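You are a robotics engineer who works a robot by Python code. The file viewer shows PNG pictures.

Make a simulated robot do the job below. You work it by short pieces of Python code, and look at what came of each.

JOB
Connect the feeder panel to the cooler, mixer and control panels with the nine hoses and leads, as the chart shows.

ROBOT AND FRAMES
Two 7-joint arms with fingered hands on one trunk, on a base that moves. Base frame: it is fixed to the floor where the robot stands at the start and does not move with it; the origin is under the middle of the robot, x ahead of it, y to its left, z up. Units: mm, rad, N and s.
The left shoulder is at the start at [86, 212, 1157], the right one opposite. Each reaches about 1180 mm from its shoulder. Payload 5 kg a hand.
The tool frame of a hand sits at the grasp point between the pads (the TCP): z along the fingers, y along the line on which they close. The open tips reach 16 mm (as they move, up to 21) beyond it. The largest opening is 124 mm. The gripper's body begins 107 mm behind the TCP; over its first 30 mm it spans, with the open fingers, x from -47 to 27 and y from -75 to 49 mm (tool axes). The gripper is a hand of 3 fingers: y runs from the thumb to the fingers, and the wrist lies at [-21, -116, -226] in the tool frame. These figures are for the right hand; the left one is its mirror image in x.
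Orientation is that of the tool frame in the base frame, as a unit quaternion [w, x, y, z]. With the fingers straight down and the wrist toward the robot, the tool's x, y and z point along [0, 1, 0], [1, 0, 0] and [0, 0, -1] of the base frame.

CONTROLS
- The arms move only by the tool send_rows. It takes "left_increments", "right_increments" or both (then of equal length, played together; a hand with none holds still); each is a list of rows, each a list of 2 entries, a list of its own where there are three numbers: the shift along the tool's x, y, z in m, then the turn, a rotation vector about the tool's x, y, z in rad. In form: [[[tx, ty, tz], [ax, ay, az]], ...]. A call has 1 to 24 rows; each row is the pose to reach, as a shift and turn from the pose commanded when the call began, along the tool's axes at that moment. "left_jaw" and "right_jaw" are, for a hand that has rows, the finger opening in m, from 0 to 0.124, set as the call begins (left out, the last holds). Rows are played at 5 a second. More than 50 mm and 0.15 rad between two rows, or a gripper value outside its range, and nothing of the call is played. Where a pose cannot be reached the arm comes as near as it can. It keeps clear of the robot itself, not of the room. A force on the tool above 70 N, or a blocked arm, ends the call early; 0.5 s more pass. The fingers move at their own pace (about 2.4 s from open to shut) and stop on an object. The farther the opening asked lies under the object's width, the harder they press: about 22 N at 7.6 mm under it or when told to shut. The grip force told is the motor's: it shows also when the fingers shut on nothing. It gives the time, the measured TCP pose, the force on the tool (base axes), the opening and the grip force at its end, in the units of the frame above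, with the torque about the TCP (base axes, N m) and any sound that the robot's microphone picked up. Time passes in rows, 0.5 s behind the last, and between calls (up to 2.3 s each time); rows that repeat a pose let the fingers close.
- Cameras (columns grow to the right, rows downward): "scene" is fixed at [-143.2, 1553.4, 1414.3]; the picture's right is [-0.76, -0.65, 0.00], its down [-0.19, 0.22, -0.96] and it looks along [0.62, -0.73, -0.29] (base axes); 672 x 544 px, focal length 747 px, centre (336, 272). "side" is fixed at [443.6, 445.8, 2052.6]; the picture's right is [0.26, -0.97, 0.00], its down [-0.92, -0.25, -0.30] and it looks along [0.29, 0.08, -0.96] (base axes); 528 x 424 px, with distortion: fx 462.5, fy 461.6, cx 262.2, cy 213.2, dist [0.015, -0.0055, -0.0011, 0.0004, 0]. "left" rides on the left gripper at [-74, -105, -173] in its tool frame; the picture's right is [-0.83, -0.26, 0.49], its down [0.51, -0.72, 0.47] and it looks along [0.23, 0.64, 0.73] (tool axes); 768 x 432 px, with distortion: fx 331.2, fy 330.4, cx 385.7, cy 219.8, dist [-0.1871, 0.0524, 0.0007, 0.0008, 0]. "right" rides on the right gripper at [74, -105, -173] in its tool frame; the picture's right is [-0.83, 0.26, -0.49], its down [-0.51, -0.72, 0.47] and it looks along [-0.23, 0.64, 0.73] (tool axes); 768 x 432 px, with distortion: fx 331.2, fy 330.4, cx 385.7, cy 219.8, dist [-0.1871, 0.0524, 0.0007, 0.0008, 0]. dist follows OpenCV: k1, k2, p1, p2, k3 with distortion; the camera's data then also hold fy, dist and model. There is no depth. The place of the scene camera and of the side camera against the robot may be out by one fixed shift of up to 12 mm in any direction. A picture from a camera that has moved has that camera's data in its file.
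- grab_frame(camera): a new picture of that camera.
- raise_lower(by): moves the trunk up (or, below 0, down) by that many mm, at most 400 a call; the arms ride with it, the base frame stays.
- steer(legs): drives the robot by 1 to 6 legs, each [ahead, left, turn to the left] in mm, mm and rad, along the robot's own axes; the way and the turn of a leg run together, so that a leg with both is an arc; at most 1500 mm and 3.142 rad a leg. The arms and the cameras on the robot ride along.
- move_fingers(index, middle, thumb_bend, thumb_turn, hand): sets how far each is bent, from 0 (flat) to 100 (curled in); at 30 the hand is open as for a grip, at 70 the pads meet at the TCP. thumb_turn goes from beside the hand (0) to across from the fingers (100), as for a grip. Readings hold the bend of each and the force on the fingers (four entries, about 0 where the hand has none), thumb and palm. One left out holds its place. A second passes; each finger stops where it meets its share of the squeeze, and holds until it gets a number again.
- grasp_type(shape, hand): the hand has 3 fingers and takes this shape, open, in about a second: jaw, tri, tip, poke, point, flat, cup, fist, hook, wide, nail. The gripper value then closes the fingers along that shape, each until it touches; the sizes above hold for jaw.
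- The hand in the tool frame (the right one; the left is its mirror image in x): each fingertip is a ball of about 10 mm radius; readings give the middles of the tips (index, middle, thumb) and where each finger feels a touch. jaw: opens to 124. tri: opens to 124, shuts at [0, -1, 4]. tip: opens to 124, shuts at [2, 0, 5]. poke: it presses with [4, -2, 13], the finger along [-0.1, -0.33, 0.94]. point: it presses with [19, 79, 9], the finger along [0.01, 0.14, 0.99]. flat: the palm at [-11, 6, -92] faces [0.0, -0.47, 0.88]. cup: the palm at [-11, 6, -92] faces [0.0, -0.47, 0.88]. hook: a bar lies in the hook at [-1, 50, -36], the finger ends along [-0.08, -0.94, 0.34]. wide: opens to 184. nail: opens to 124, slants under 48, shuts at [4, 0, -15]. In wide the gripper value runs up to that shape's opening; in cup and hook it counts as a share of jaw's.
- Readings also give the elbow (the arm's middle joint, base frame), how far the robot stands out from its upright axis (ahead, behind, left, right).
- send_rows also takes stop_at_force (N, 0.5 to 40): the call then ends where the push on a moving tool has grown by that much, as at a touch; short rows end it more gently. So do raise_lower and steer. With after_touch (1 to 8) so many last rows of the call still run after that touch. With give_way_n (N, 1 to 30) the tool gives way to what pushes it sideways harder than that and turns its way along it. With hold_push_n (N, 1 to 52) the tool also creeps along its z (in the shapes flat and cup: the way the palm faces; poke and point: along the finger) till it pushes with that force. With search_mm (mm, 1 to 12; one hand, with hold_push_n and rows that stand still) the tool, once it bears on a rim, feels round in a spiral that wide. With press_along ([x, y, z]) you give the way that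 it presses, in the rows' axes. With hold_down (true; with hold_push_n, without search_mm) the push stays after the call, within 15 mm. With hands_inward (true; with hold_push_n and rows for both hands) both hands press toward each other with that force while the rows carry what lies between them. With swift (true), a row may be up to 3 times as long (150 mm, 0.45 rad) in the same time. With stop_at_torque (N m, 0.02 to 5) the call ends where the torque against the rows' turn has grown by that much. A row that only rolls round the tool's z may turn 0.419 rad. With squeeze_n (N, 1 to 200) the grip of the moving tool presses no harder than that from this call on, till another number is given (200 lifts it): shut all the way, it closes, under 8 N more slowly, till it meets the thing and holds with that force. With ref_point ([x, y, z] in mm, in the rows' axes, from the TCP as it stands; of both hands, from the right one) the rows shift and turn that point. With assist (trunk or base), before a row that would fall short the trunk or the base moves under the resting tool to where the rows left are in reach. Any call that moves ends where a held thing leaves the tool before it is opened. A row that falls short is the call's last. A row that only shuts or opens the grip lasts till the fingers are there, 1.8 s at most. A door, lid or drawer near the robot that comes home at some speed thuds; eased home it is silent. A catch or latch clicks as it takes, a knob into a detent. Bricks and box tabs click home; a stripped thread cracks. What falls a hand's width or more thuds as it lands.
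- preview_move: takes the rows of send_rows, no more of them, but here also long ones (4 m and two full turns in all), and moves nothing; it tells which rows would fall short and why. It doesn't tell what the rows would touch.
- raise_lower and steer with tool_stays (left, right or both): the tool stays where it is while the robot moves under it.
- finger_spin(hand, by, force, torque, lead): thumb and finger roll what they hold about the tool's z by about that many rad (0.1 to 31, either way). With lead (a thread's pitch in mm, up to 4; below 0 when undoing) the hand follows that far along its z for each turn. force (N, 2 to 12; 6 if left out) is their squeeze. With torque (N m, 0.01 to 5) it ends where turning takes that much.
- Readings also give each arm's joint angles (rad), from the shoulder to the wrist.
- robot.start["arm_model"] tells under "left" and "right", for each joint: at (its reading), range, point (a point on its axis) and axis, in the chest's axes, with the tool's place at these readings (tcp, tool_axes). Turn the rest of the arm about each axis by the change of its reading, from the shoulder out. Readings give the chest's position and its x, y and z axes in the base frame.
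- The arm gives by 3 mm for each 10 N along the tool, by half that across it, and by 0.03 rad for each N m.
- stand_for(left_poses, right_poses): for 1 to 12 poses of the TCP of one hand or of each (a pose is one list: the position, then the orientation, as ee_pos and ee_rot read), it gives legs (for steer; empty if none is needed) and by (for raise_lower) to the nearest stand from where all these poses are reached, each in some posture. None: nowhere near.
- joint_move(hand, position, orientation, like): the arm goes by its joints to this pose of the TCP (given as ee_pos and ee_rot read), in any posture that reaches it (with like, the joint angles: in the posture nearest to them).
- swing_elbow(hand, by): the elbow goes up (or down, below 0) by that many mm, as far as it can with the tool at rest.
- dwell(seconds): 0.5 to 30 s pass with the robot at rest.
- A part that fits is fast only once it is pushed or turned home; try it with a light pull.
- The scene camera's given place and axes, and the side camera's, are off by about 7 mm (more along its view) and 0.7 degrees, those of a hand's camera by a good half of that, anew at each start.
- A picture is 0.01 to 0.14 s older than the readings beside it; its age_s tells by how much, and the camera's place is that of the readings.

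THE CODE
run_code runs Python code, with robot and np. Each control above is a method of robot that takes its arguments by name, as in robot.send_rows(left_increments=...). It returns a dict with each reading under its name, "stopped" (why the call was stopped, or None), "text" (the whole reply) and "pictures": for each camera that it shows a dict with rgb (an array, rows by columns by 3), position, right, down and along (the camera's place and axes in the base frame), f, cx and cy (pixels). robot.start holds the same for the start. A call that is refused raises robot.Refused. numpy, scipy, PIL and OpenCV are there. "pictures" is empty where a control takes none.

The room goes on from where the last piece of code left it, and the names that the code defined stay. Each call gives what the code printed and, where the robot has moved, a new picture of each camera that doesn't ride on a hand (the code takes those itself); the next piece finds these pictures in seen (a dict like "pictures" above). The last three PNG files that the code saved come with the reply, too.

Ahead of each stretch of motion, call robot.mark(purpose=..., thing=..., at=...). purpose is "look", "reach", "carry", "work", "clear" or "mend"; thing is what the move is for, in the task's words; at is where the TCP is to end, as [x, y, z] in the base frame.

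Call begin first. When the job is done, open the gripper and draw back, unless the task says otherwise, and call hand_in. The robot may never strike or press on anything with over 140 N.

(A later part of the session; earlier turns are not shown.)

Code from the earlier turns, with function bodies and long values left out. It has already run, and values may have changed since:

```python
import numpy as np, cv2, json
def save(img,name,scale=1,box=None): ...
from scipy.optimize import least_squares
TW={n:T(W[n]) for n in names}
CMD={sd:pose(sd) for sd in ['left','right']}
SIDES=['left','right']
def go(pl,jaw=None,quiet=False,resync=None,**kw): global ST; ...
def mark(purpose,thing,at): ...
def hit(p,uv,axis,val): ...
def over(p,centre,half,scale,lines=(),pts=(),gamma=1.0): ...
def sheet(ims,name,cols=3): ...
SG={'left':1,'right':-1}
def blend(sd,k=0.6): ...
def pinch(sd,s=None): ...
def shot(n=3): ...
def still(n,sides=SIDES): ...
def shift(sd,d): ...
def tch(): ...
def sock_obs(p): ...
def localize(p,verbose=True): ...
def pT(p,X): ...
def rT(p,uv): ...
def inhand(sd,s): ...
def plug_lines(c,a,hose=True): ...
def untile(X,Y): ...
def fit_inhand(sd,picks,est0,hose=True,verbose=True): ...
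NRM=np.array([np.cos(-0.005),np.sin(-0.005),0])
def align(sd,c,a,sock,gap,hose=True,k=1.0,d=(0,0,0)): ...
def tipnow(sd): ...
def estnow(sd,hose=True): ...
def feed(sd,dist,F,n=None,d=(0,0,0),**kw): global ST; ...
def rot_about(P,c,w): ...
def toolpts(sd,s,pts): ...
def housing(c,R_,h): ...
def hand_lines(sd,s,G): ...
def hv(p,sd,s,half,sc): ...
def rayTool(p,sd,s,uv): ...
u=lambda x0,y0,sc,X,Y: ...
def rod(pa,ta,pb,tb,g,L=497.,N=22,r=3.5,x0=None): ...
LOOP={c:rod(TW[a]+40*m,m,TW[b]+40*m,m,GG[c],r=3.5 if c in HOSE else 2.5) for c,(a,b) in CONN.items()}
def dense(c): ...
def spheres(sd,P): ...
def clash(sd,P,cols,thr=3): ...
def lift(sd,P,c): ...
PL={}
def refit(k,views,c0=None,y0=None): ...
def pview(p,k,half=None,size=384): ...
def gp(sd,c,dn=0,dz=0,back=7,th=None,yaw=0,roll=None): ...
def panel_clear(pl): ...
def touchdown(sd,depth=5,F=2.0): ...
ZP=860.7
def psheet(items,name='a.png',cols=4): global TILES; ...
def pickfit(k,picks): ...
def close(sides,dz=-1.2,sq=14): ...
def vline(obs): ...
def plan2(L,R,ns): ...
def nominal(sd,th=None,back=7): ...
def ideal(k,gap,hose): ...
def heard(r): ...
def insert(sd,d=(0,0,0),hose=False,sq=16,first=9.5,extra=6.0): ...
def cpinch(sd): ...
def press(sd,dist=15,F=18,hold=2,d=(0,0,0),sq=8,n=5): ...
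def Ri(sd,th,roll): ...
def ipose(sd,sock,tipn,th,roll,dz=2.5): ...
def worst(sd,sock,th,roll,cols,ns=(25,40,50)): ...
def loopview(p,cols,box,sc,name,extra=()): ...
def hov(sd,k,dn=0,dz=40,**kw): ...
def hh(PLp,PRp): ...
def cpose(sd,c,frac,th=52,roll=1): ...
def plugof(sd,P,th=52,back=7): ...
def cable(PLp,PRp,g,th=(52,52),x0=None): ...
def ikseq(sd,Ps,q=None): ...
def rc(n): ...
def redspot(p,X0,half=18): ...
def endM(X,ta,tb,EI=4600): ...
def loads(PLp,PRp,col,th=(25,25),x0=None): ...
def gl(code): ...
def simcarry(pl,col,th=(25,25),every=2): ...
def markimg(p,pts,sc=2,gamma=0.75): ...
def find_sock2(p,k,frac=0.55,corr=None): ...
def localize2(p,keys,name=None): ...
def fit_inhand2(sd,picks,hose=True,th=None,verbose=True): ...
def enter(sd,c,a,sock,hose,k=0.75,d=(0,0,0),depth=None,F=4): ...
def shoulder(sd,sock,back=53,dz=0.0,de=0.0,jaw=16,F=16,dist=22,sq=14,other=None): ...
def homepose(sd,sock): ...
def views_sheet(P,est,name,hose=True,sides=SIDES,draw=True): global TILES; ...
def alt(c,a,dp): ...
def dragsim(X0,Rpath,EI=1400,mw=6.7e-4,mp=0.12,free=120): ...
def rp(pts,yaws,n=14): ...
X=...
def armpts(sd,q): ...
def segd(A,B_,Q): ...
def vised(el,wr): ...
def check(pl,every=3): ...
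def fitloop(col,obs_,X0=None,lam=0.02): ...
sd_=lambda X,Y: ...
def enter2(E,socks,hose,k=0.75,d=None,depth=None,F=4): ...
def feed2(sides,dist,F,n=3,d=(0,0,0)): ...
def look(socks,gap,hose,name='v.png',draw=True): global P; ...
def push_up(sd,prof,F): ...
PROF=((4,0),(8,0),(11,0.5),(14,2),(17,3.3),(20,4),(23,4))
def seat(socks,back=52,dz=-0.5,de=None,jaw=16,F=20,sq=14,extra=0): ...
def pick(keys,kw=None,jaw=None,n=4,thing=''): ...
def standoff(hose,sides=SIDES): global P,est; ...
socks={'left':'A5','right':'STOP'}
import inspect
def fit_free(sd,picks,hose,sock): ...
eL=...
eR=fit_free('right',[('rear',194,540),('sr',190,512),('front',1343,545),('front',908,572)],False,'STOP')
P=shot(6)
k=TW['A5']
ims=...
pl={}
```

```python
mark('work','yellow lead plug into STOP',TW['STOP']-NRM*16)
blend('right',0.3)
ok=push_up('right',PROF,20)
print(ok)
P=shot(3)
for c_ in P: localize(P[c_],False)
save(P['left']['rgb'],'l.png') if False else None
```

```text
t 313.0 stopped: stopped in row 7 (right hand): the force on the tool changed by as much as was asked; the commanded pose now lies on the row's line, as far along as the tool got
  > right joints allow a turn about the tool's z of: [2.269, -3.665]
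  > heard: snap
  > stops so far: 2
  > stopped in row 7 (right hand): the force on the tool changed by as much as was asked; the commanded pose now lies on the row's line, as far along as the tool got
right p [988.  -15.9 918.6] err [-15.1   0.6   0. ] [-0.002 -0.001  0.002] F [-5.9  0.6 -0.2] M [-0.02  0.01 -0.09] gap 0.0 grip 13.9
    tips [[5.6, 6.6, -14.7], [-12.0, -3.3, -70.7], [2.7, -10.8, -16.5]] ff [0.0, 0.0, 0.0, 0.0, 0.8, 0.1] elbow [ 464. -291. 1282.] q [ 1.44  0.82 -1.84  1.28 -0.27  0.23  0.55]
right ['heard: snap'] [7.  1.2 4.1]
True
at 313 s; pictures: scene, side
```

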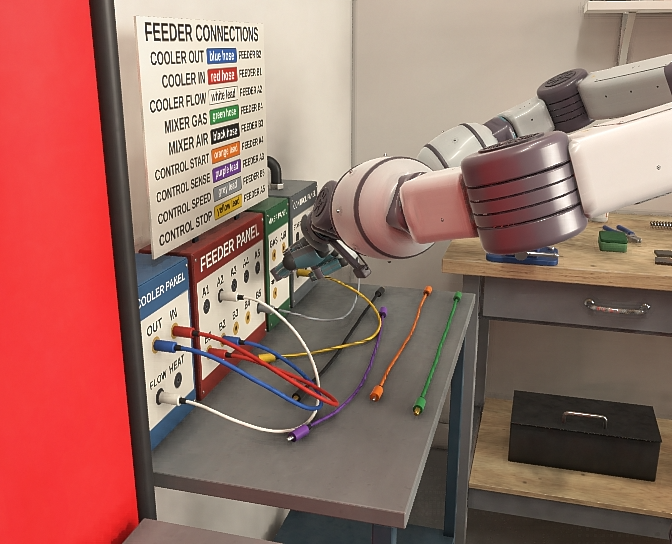

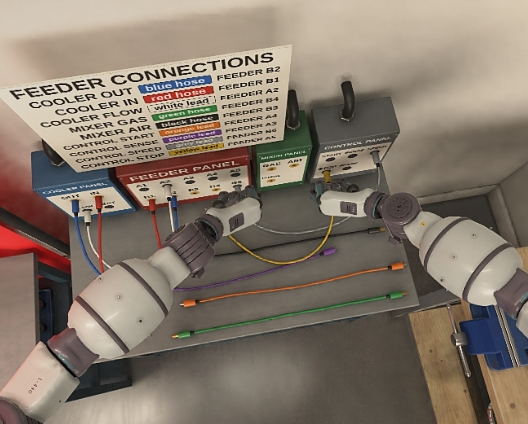

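```python
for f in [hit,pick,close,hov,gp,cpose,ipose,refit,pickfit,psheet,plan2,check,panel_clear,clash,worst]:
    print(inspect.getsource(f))
print(PL)
X=hit(P['scene'],(266,357),858); print(X)
ims=[over(P['scene'],X,48,8,[],gamma=0.8),over(P['left'],X,96,4,[],gamma=0.8),over(P['right'],X,96,4,[],gamma=0.8),over(P['side'],X,48,8,[],gamma=0.8)]
sheet(ims,'v.png',2)
```

```text
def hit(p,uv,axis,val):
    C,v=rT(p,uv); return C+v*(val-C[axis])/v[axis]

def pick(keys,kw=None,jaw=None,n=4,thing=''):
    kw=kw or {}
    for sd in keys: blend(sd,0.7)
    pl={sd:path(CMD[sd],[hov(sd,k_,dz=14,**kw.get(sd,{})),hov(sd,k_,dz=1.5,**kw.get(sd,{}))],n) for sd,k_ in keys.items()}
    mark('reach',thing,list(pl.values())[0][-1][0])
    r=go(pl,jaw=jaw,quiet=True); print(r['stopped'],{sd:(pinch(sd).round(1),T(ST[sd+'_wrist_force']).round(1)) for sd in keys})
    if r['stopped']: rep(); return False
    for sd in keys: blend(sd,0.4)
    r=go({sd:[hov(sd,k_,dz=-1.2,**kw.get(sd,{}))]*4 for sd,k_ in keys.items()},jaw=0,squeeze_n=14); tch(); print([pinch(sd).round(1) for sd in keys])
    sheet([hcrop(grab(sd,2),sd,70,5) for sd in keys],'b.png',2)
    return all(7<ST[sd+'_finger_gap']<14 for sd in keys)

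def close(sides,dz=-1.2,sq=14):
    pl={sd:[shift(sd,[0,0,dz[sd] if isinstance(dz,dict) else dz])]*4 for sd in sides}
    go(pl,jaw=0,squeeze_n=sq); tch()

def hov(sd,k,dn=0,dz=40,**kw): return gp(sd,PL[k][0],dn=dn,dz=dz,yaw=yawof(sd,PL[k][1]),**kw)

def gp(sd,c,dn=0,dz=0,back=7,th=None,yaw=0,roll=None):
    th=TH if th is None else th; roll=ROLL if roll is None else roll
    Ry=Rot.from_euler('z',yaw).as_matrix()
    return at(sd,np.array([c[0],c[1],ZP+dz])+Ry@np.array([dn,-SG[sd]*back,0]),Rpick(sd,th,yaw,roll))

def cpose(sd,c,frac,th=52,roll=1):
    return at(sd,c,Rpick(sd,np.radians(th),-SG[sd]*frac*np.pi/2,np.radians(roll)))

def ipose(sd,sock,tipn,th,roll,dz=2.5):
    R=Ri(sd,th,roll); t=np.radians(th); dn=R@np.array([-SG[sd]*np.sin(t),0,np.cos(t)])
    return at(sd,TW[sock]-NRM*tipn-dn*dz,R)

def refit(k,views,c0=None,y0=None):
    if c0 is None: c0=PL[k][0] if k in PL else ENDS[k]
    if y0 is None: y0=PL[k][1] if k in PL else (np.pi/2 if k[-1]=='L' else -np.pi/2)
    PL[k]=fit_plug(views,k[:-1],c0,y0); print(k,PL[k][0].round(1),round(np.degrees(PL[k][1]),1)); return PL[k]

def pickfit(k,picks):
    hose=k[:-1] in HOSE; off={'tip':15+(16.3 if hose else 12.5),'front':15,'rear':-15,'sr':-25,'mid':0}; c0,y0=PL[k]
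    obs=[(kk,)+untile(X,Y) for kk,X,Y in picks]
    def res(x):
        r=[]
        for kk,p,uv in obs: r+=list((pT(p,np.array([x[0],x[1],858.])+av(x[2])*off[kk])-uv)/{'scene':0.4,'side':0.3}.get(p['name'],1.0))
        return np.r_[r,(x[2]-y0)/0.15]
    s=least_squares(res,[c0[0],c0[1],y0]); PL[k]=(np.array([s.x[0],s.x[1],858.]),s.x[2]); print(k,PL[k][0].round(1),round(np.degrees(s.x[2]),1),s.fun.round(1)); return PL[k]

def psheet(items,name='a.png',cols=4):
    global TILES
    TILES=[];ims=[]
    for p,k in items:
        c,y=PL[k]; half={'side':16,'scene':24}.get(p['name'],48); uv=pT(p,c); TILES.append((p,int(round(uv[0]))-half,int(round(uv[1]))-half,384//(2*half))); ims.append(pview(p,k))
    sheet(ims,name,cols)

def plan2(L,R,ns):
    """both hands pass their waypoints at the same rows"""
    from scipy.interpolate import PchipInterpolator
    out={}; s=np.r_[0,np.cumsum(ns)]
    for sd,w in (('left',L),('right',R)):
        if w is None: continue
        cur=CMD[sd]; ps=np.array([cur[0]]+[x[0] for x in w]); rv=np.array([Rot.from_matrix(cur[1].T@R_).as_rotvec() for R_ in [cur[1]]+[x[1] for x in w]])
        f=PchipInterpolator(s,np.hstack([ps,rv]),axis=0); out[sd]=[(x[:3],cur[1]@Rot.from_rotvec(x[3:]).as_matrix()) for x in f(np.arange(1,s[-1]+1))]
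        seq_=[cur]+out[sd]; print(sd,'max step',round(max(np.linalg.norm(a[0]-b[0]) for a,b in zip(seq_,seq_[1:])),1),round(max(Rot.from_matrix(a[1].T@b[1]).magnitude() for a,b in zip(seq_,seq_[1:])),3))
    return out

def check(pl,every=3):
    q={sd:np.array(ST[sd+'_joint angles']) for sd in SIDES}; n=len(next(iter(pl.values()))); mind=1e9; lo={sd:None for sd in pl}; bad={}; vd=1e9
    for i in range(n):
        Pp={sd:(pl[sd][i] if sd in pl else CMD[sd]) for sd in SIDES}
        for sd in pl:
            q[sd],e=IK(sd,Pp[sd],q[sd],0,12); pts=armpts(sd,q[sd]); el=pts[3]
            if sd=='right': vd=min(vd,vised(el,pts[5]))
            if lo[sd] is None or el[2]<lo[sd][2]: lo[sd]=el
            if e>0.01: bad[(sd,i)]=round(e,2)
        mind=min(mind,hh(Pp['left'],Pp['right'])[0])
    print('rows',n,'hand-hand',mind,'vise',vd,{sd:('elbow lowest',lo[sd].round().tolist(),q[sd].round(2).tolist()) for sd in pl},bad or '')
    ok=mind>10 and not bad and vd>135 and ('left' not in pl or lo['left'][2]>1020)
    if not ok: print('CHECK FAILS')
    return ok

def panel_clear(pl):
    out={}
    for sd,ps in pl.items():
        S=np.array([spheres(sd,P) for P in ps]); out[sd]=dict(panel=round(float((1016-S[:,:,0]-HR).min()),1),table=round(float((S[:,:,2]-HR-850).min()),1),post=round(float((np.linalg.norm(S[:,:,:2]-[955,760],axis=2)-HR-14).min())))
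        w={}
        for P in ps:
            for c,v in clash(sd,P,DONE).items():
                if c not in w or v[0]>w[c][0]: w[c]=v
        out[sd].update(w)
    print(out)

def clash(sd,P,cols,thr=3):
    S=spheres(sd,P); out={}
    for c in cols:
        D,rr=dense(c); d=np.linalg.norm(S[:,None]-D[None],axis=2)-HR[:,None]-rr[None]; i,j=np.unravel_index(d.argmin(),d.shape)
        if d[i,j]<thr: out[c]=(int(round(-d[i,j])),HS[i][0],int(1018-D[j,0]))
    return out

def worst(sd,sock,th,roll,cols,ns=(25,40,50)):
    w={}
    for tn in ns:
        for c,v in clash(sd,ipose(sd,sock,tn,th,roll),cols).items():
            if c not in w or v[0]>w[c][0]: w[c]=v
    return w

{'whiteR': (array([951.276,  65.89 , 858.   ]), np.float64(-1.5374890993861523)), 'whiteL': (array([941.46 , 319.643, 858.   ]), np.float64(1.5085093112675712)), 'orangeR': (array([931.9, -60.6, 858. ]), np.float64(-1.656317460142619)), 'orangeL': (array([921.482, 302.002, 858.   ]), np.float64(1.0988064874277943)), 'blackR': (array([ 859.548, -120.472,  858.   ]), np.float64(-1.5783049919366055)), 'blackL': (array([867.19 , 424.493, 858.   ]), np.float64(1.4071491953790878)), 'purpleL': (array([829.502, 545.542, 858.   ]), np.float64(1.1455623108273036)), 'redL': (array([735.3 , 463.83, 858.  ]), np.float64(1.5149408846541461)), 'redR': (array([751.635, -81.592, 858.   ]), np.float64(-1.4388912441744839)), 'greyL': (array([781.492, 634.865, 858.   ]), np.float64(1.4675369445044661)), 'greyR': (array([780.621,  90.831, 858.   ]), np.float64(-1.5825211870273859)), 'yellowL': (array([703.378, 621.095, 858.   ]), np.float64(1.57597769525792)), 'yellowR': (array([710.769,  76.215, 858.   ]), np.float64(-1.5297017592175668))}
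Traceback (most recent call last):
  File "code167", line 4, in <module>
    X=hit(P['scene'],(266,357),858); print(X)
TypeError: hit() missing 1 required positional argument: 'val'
at 313 s; pictures: none, as the robot has not moved
```

```python
X=hit(P['scene'],(266,357),2,858); print(X)
ims=[over(P['scene'],X,48,8,[],gamma=0.8),over(P['left'],X,96,4,[],gamma=0.8),over(P['right'],X,96,4,[],gamma=0.8),over(P['side'],X,48,8,[],gamma=0.8)]
sheet(ims,'v.png',2)
```

```text
[972.6   301.428 858.   ]
at 313 s; pictures: v.png
```

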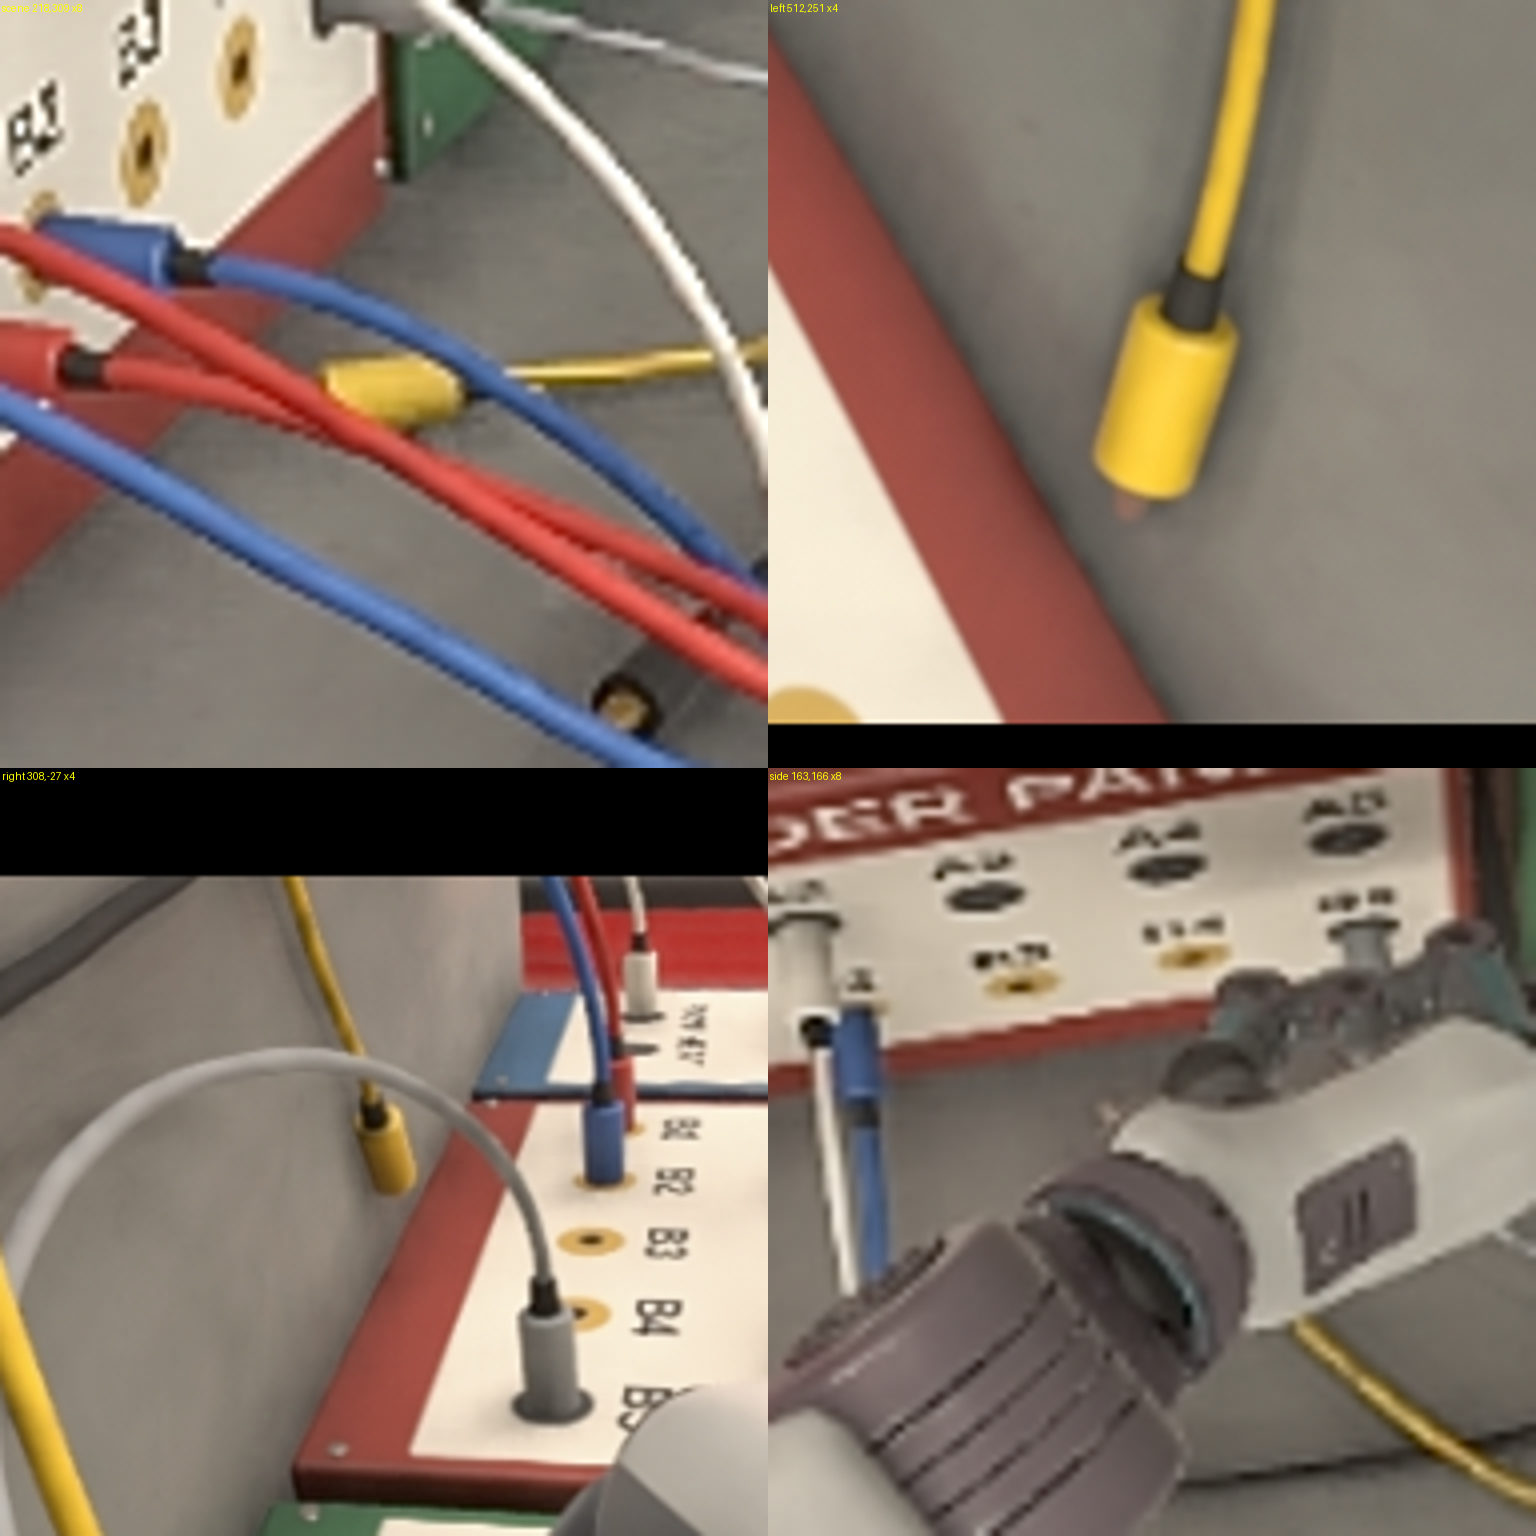

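```python
PL['yellowL']=(X,np.radians(35))
refit('yellowL',[P['left']])
psheet([(P['left'],'yellowL'),(P['right'],'yellowL'),(P['scene'],'yellowL')],'a.png',3)
print(ZP,SG)
print('grey' in LOOP, list(LOOP))
for th in (52,45,38):
  for roll in (2,-8,-16,10):
    p_=hov('left','yellowL',dz=0,th=np.radians(th),roll=np.radians(roll))
    print(th,roll,end=' '); panel_clear({'left':[p_,hov('left','yellowL',dz=35,th=np.radians(th),roll=np.radians(roll))]})
```

```text
yellowL [971.8 303.7 858. ] 29.3
860.7 {'left': 1, 'right': -1}
True ['blue', 'red', 'white', 'green', 'black', 'orange', 'purple', 'grey', 'yellow']
52 2 {'left': {'panel': 22.3, 'table': 1.6, 'post': 389}}
52 -8 {'left': {'panel': 20.2, 'table': -2.8, 'post': 397, 'grey': (-2, 'mMCP', 65)}}
52 -16 {'left': {'panel': 18.9, 'table': -8.2, 'post': 399, 'grey': (1, 'mMCP', 65)}}
52 10 {'left': {'panel': 24.5, 'table': -3.0, 'post': 378}}
45 2 {'left': {'panel': 19.4, 'table': 1.6, 'post': 374}}
45 -8 {'left': {'panel': 17.2, 'table': -2.2, 'post': 393}}
45 -16 {'left': {'panel': 15.9, 'table': -7.7, 'post': 399, 'grey': (3, 'mMCP', 55)}}
45 10 {'left': {'panel': 21.6, 'table': -2.8, 'post': 360}}
38 2 {'left': {'panel': 16.4, 'table': 1.5, 'post': 357}}
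38 -8 {'left': {'panel': 14.3, 'table': -1.8, 'post': 379}}
38 -16 {'left': {'panel': 13.0, 'table': -7.1, 'post': 398, 'grey': (2, 'mMCP', 46)}}
38 10 {'left': {'panel': 18.6, 'table': -2.6, 'post': 342}}
at 313 s; pictures: a.png
```

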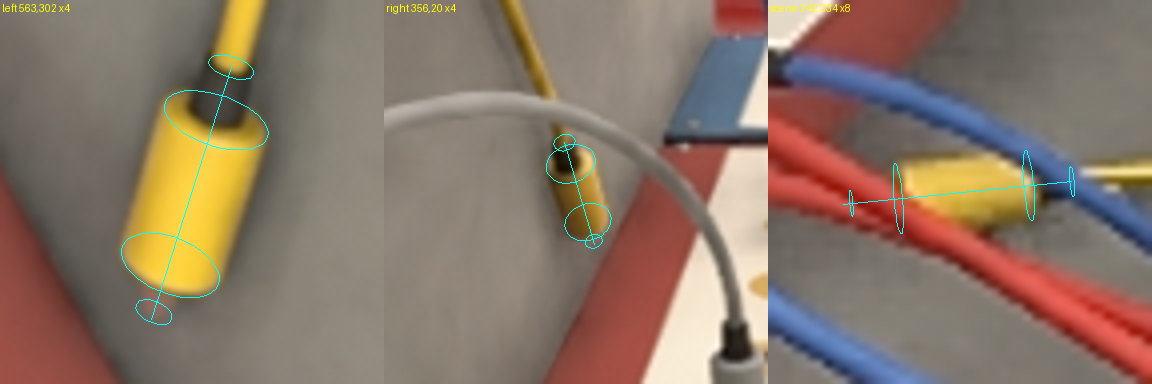

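```python
blend('right',0.8); blend('left',0.5)
h=hov('left','yellowL',dz=35)
pm=pinch('left')
mid=cpose('left',[948,268,965],0.85,52,2)
L=[shift('left',[-8,6,0]),mid,hov('left','yellowL',dz=60,back=14),h]
R=[shift('right',[-13,0,0]),shift('right',[-38,0,22]),shift('right',[-48,0,34]),shift('right',[-50,0,35])]
pl=plan2(L,R,[2,3,3,2]); panel_clear(pl); assert check(pl)
mark('mend','fallen yellow lead plug',h[0])
r=go(pl,jaw={'left':22,'right':24})
P=shot(3)
for c_ in P: localize(P[c_],False)
old=PL['yellowL']
refit('yellowL',[P['left']])
psheet([(P['left'],'yellowL'),(P['right'],'yellowL'),(P['scene'],'yellowL')],'a.png',3)
save(P['right']['rgb'],'b.png')
```

```text
left max step 21.6 0.114
right max step 13.3 0.0
{'left': {'panel': 22.3, 'table': 36.6, 'post': 365}, 'right': {'panel': 38.6, 'table': 64.8, 'post': 695}}
rows 10 hand-hand 120 vise 174 {'left': ('elbow lowest', [459.0, 635.0, 1094.0], [0.96, 0.44, -1.17, 1.4, 0.08, -0.68, -0.09]), 'right': ('elbow lowest', [462.0, -294.0, 1284.0], [1.55, 0.92, -1.95, 1.5, -0.29, 0.13, 0.6])} 
t 315.5 stopped: None
  > left joints allow a turn about the tool's z of: [3.491, -3.316]
  > right joints allow a turn about the tool's z of: [5.411, -3.665]
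  > stops so far: 2
left p [981.5 307.1 890.2] err [2.4 1.2 0.4] [ 0.003  0.003 -0.002] F [ 0.2 -0.3  0.1] M [-0.02  0.02 -0.01] gap 20.4 grip 0.1
    tips [[-5.0, 20.8, -14.4], [13.1, -5.4, -56.3], [-2.6, -21.7, -16.5]] ff [0.0, 0.1, 0.1, 0.0, 0.0, 0.1] elbow [ 458.  635. 1092.] q [ 0.96  0.44 -1.16  1.4   0.09 -0.68 -0.11]
right p [941.9 -16.5 953.1] err [ 4.1 -0.5 -0.5] [-0.     0.001  0.001] F [ 0.1  0.3 -0.4] M [ 0.   -0.01 -0.01] gap 25.1 grip 0.0
    tips [[4.4, 23.1, -13.9], [-13.1, -5.2, -57.7], [3.5, -22.5, -15.2]] ff [0.0, 0.0, 0.0, 0.0, 0.0, 0.0] elbow [ 440. -328. 1321.] q [ 1.55  0.92 -1.95  1.49 -0.28  0.14  0.6 ]
yellowL [970.4 303.1 858. ] 27.8
at 315 s; pictures: scene, side, a.png, b.png
```

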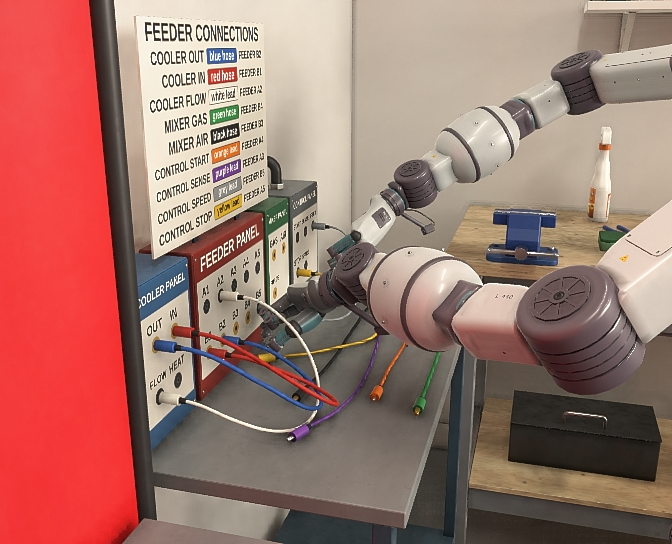

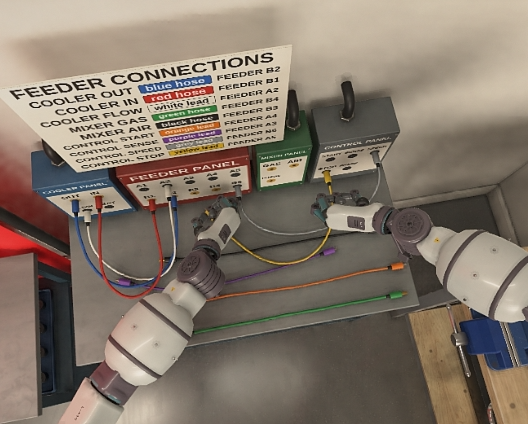

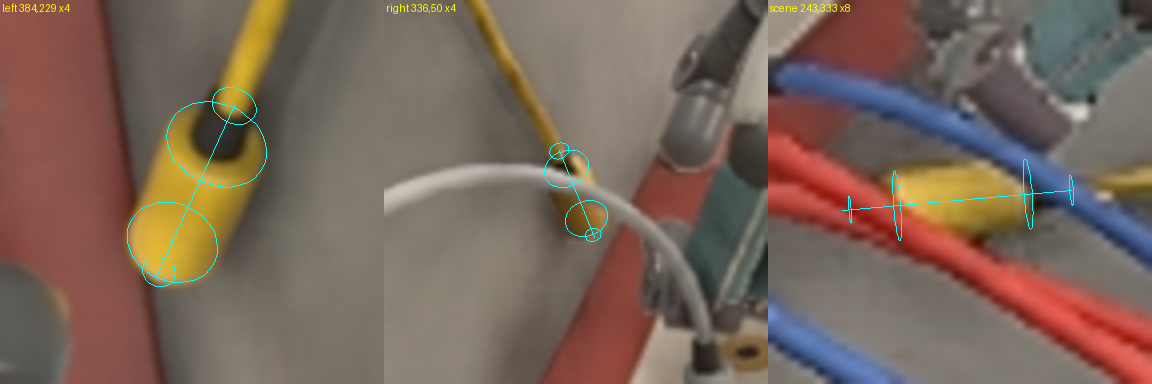

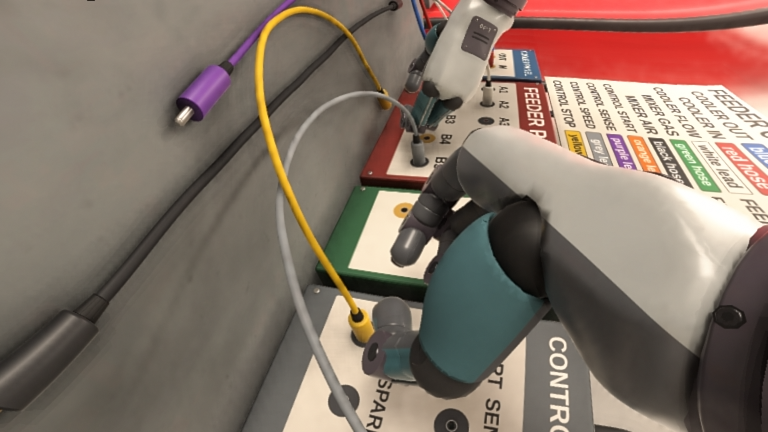

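```python
_mk=mark
def mark_mend(purpose,thing,at): _mk('mend',thing,at)
mark=mark_mend
ok=pick({'left':'yellowL'},{},jaw=22,thing='fallen yellow lead plug'); print(ok)
mark=_mk
```

```text
None {'left': (array([965.6, 299.1, 861.3]), array([-0.5,  0.7, -0.7]))}
t 317.9 stopped: None
  > left joints allow a turn about the tool's z of: [3.491, -3.142]
  > stops so far: 2
left p [975.9 303.9 854.1] err [-1.8 -1.1  0.5] [-0.008 -0.002 -0.003] F [-0.7 -0.5  2.2] M [-0.03 -0.02  0.04] gap 11.5 grip 13.6
    tips [[-6.2, 14.6, -15.7], [12.6, -5.5, -61.1], [-3.0, -16.4, -18.2]] ff [11.3, 0.0, 0.0, 0.0, 9.2, 0.0] elbow [ 453.  628. 1082.] q [ 0.93  0.44 -1.17  1.35  0.05 -0.6  -0.09]
touch [[-4.1, 6.6, -11.2], None, [-1.8, -8.2, -13.5]] None
[array([962.4, 298.8, 860. ])]
True
at 318 s; pictures: scene, side, b.png
```

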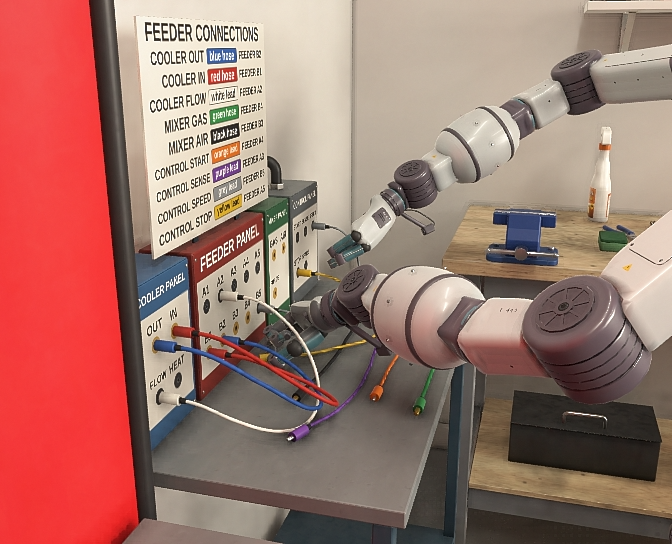

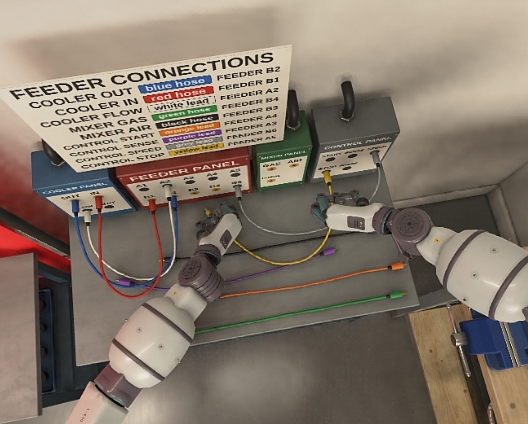

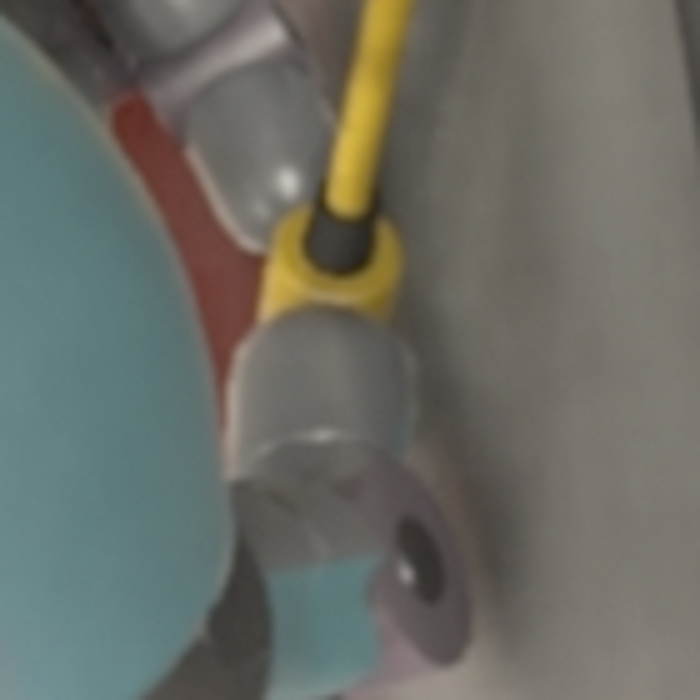

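```python
blend('left',0.7)
fr=1-PL['yellowL'][1]/(np.pi/2)
pm=pinch('left')
L=[shift('left',[0,0,14]),cpose('left',[954,292,925],fr+0.05,52,2),cpose('left',[946,258,992],0.93,52,1),ipose('left','A5',56,52,0)]
pl=plan2(L,None,[2,3,4,4]); panel_clear(pl); assert check(pl)
mark('carry','yellow lead plug to A5',L[-1][0])
r=go(pl); tch()
socks={'left':'A5'}
standoff(False,['left'])
```

```text
left max step 22.7 0.088
{'left': {'panel': 26.3, 'table': 5.9, 'post': 361}}
rows 13 hand-hand 113 vise 1000000000.0 {'left': ('elbow lowest', [452.0, 631.0, 1082.0], [1.38, 0.52, -1.57, 1.45, 0.87, -0.37, -0.62])} 
t 321.0 stopped: None
  > left joints allow a turn about the tool's z of: [3.491, -1.571]
  > stops so far: 2
left p [976.3 216.8 996.5] err [ 1.  -1.4 -1.9] [0.006 0.002 0.001] F [-0.6 -0.5  0.6] M [-0.02 -0.01 -0.04] gap 9.2 grip 6.0
    tips [[-4.5, 14.0, -13.9], [12.9, -3.4, -70.6], [-2.4, -15.8, -16.3]] ff [6.0, 0.1, 0.0, 0.0, 6.0, 0.0] elbow [ 530.  660. 1245.] q [ 1.37  0.51 -1.57  1.44  0.86 -0.38 -0.62]
touch [[-5.2, 7.2, -15.5], None, [-4.1, -8.0, -16.0]] None
scene ['HEAT', 'A1', 'A3', 'A4', 'A5', 'B3', 'B4', 'GAS', 'PURGE'] shift [ 0.   0.1 -0. ] [-0.  0.  0.] res 0.16
side ['HEAT', 'A1', 'A3', 'A4', 'A5', 'B3', 'B4', 'GAS', 'AIR', 'PURGE', 'START', 'SENSE', 'SPARE'] shift [-0.1 -0.   0.1] [-0. -0.  0.] res 0.25
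left ['A4', 'B4', 'START', 'SENSE'] shift [-0.3  0.3 -0.3] [-0.001  0.002 -0.   ] res 0.06
right ['B3'] shift [-0.1  0.  -0. ] [ 0. -0. -0.] res 0.01
{'left': (array([968.917, 218.314, 999.948]), array([ 1.   ,  0.001, -0.002]))}
at 321 s; pictures: scene, side, v.png
```

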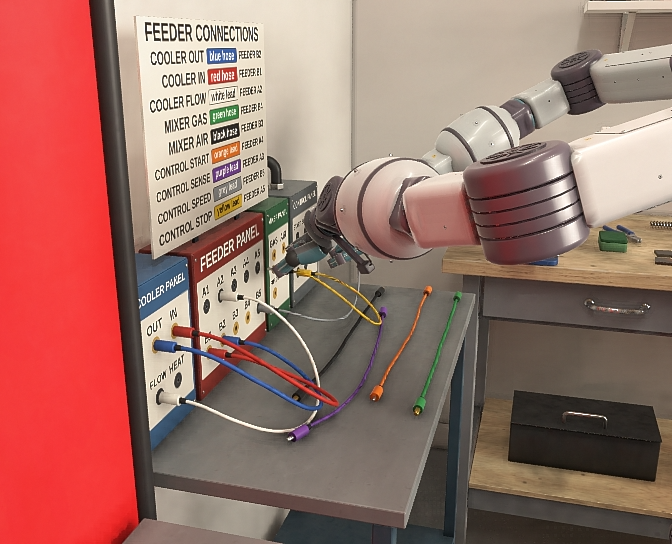

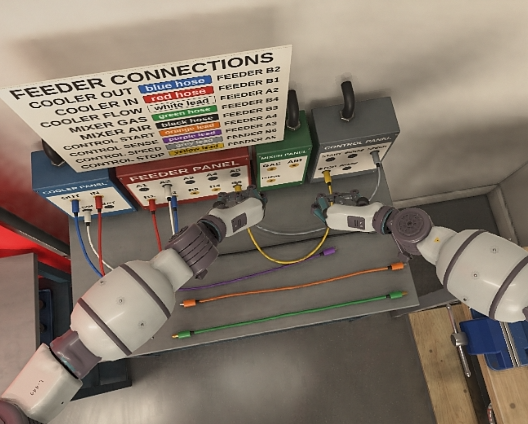

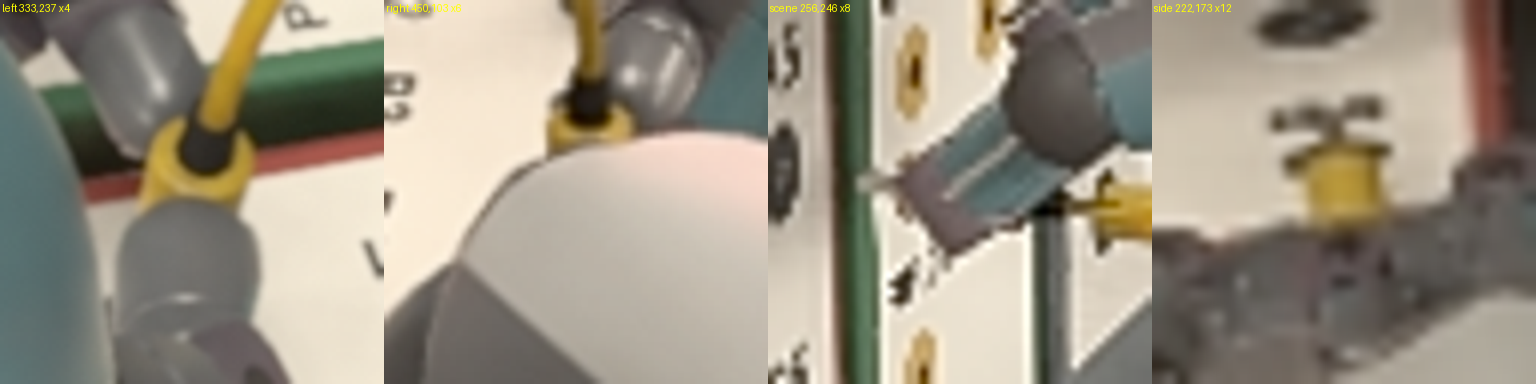

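```python
eL=fit_inhand2('left',[('rear',202,160),('sr',210,135),('rear',590,125),('sr',589,90),('tip',858,182),('front',1343,158)],False)
c,a=eL
L_=plug_lines(c,a,False)
ims=[over(P['left'],c,48,8,L_,gamma=0.75),over(P['right'],c,32,12,L_,gamma=0.75),over(P['scene'],c+a*8,24,16,L_,gamma=0.75),over(P['side'],c+a*15,12,32,L_,gamma=0.75)]
sheet(ims,'v.png',2)
```

```text
left hand shift [-0.3  0.5 -0.7] c [ 973.1  218.4 1000.4] yaw,pitch [-3.3 -0.5] tip [1000.5  216.8 1000.1] res [-0.1  0.8  0.2 -1.9 -0.8  1.   0.8 -3.5 -2.8  0.3  1.2 -0.8  1.5  0.   0.9 -1.  -0.1]
at 321 s; pictures: v.png
```

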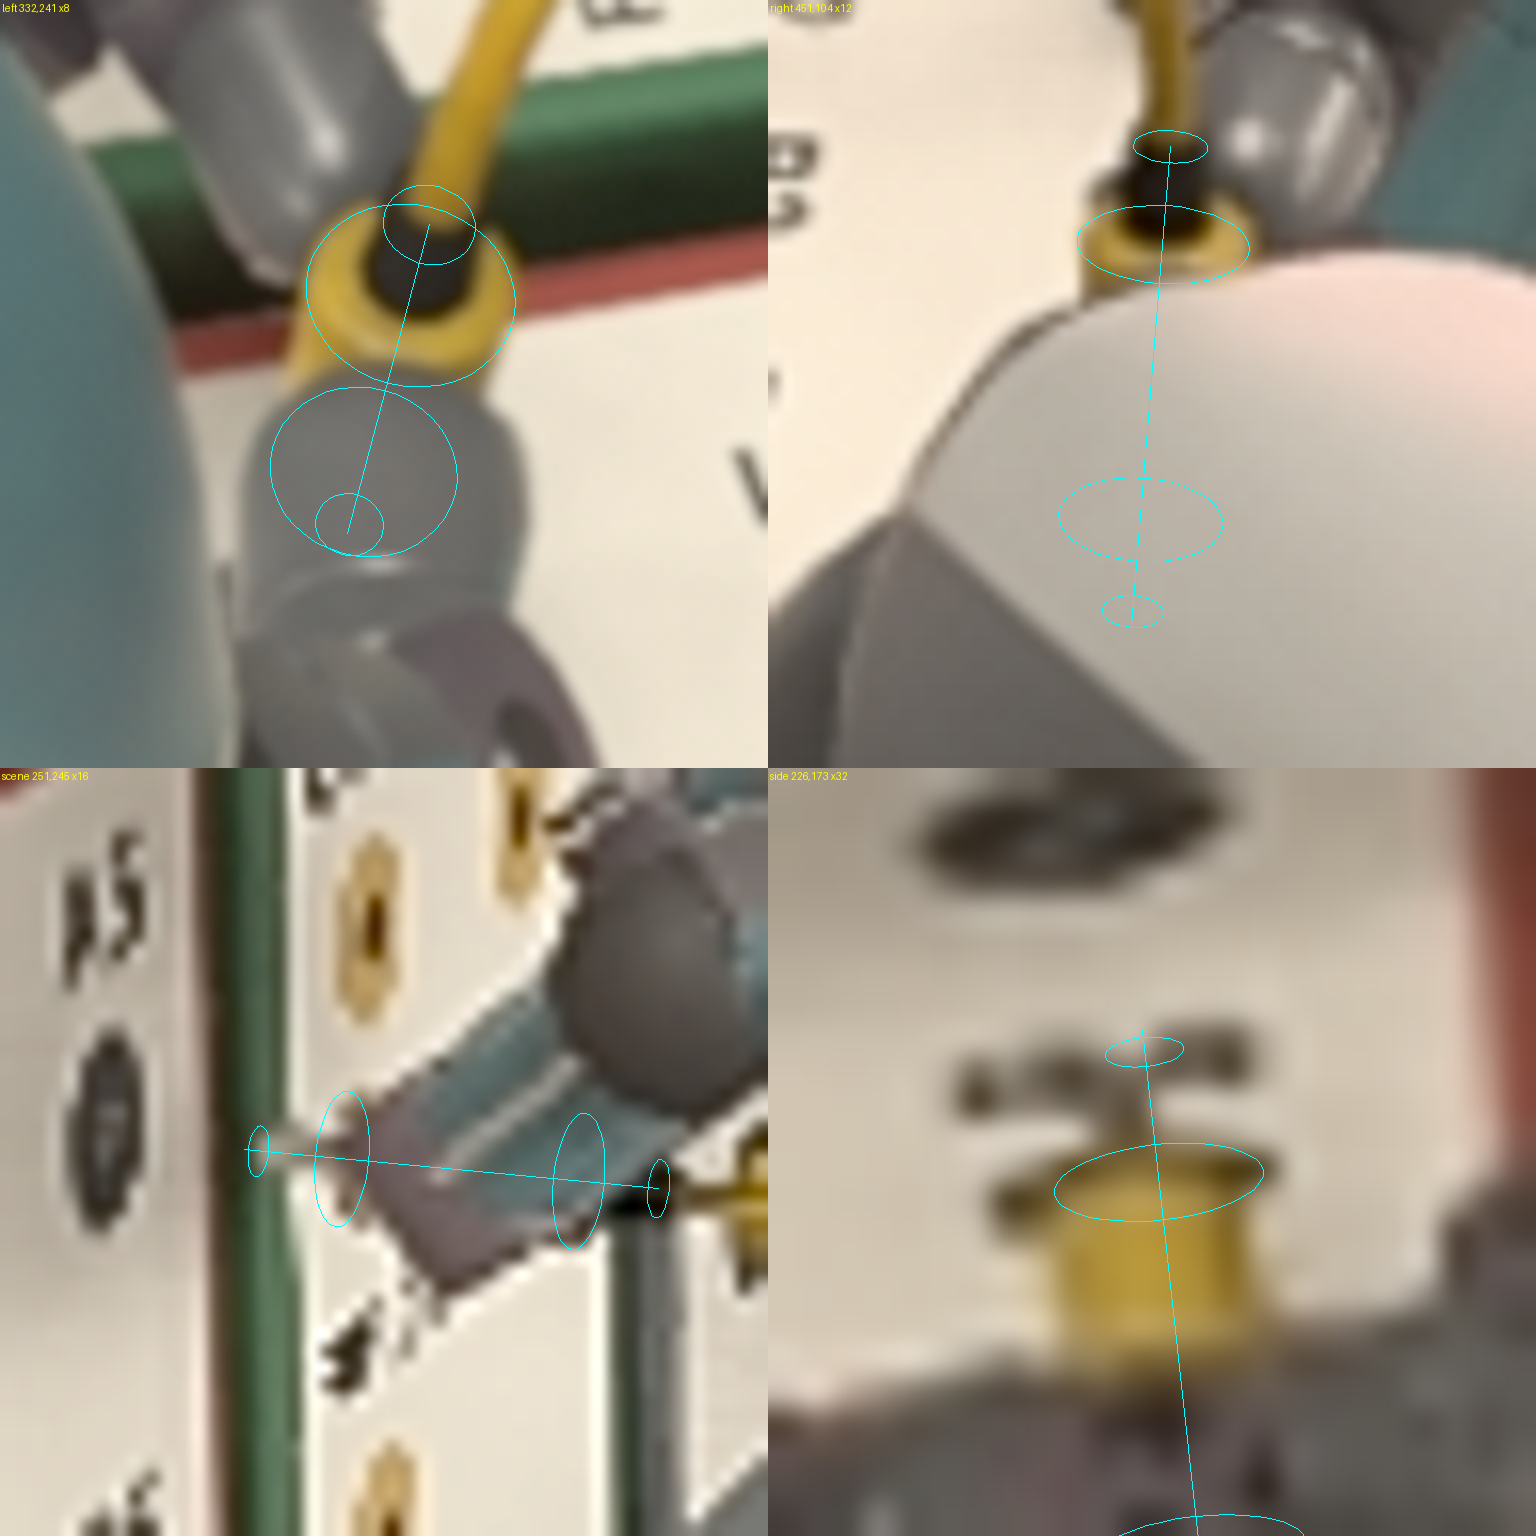

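```python
eL=fit_inhand2('left',[('rear',202,160),('sr',211,131),('tip',860,181),('front',1340,163),('tip',1333,113)],False)
blend('left',0.0)
mark('work','yellow lead plug into A5',CMD['left'][0]+NRM*22)
ok=enter2({'left':eL},socks,False); print(ok)
look(socks,-4,False)
```

```text
left hand shift [-0.3  0.5 -0.7] c [ 970.5  219.9 1001.1] yaw,pitch [-3.1 -0.1] tip [ 998.   218.4 1001.1] res [-0.   0.5  0.2 -1.2 -0.8  0.4  0.3  1.3  0.4 -1.2  0.6  1.5  1.5 -0.9  0. ]
t 322.8 stopped: None
  > left joints allow a turn about the tool's z of: [3.491, -1.571]
  > stops so far: 2
left p [998.7 217.  998.4] err [-0.1 -1.3 -0.7] [ 0.005  0.004 -0.001] F [-1.6 -0.8 -0.8] M [ 0.01 -0.   -0.03] gap 9.6 grip 6.3
    tips [[-6.5, 14.1, -13.9], [12.9, -3.4, -70.6], [-2.4, -15.8, -16.3]] ff [6.0, 0.0, 0.0, 0.1, 5.8, 0.0] elbow [ 538.  644. 1243.] q [ 1.38  0.48 -1.56  1.37  0.88 -0.38 -0.62]
left planned 23.5 went 22.4 touch [[-5.0, 7.3, -13.0], None, [-4.8, -7.4, -14.9]]
True
at 323 s; pictures: scene, side, v.png
```

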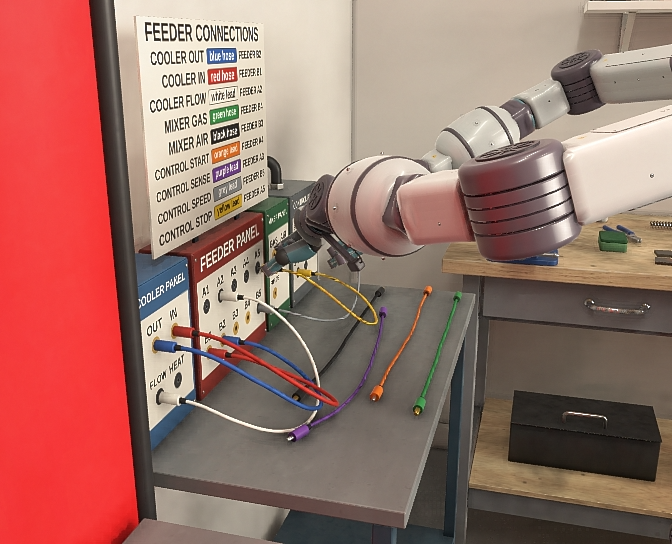

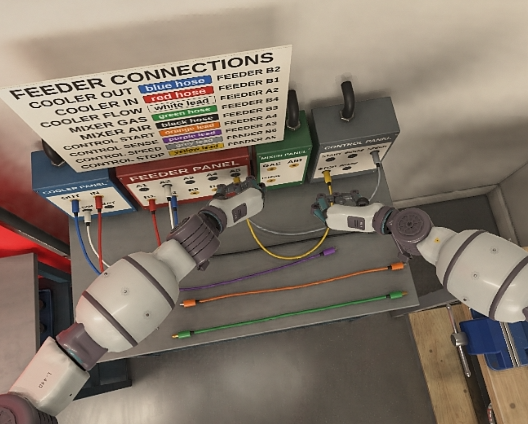

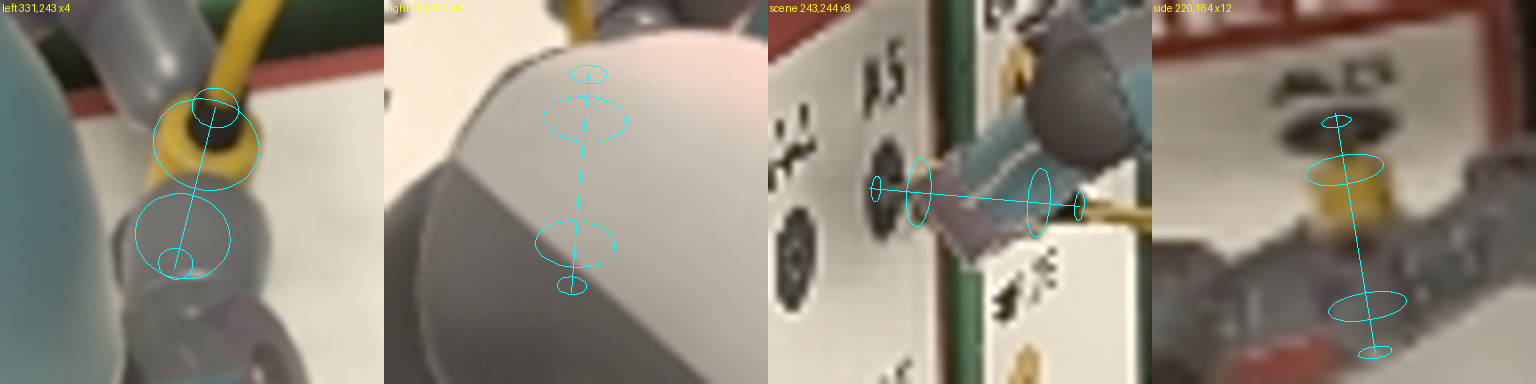

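```python
r=feed2(['left'],6,8,d=(0,0.5,0))
look(socks,-8,False)
```

```text
t 323.9 stopped: None
  > left joints allow a turn about the tool's z of: [3.491, -1.571]
  > stops so far: 2
left p [1003.2  218.1  999.8] err [-1.6 -0.8  0.7] [ 0.005  0.004 -0.001] F [-6.  -2.1  0.3] M [-0.02 -0.04 -0.03] gap 9.2 grip 14.1
    tips [[-6.5, 14.1, -13.9], [12.9, -3.4, -70.6], [-2.4, -15.8, -16.3]] ff [12.4, 0.1, 0.0, 0.0, 11.3, 0.0] elbow [ 540.  644. 1245.] q [ 1.39  0.47 -1.57  1.36  0.9  -0.37 -0.64]
left moved [4.4 1.  1.4] touch [[-3.0, 6.4, -11.1], None, [-2.9, -8.0, -13.2]]
[]
at 324 s; pictures: scene, side, v.png
```

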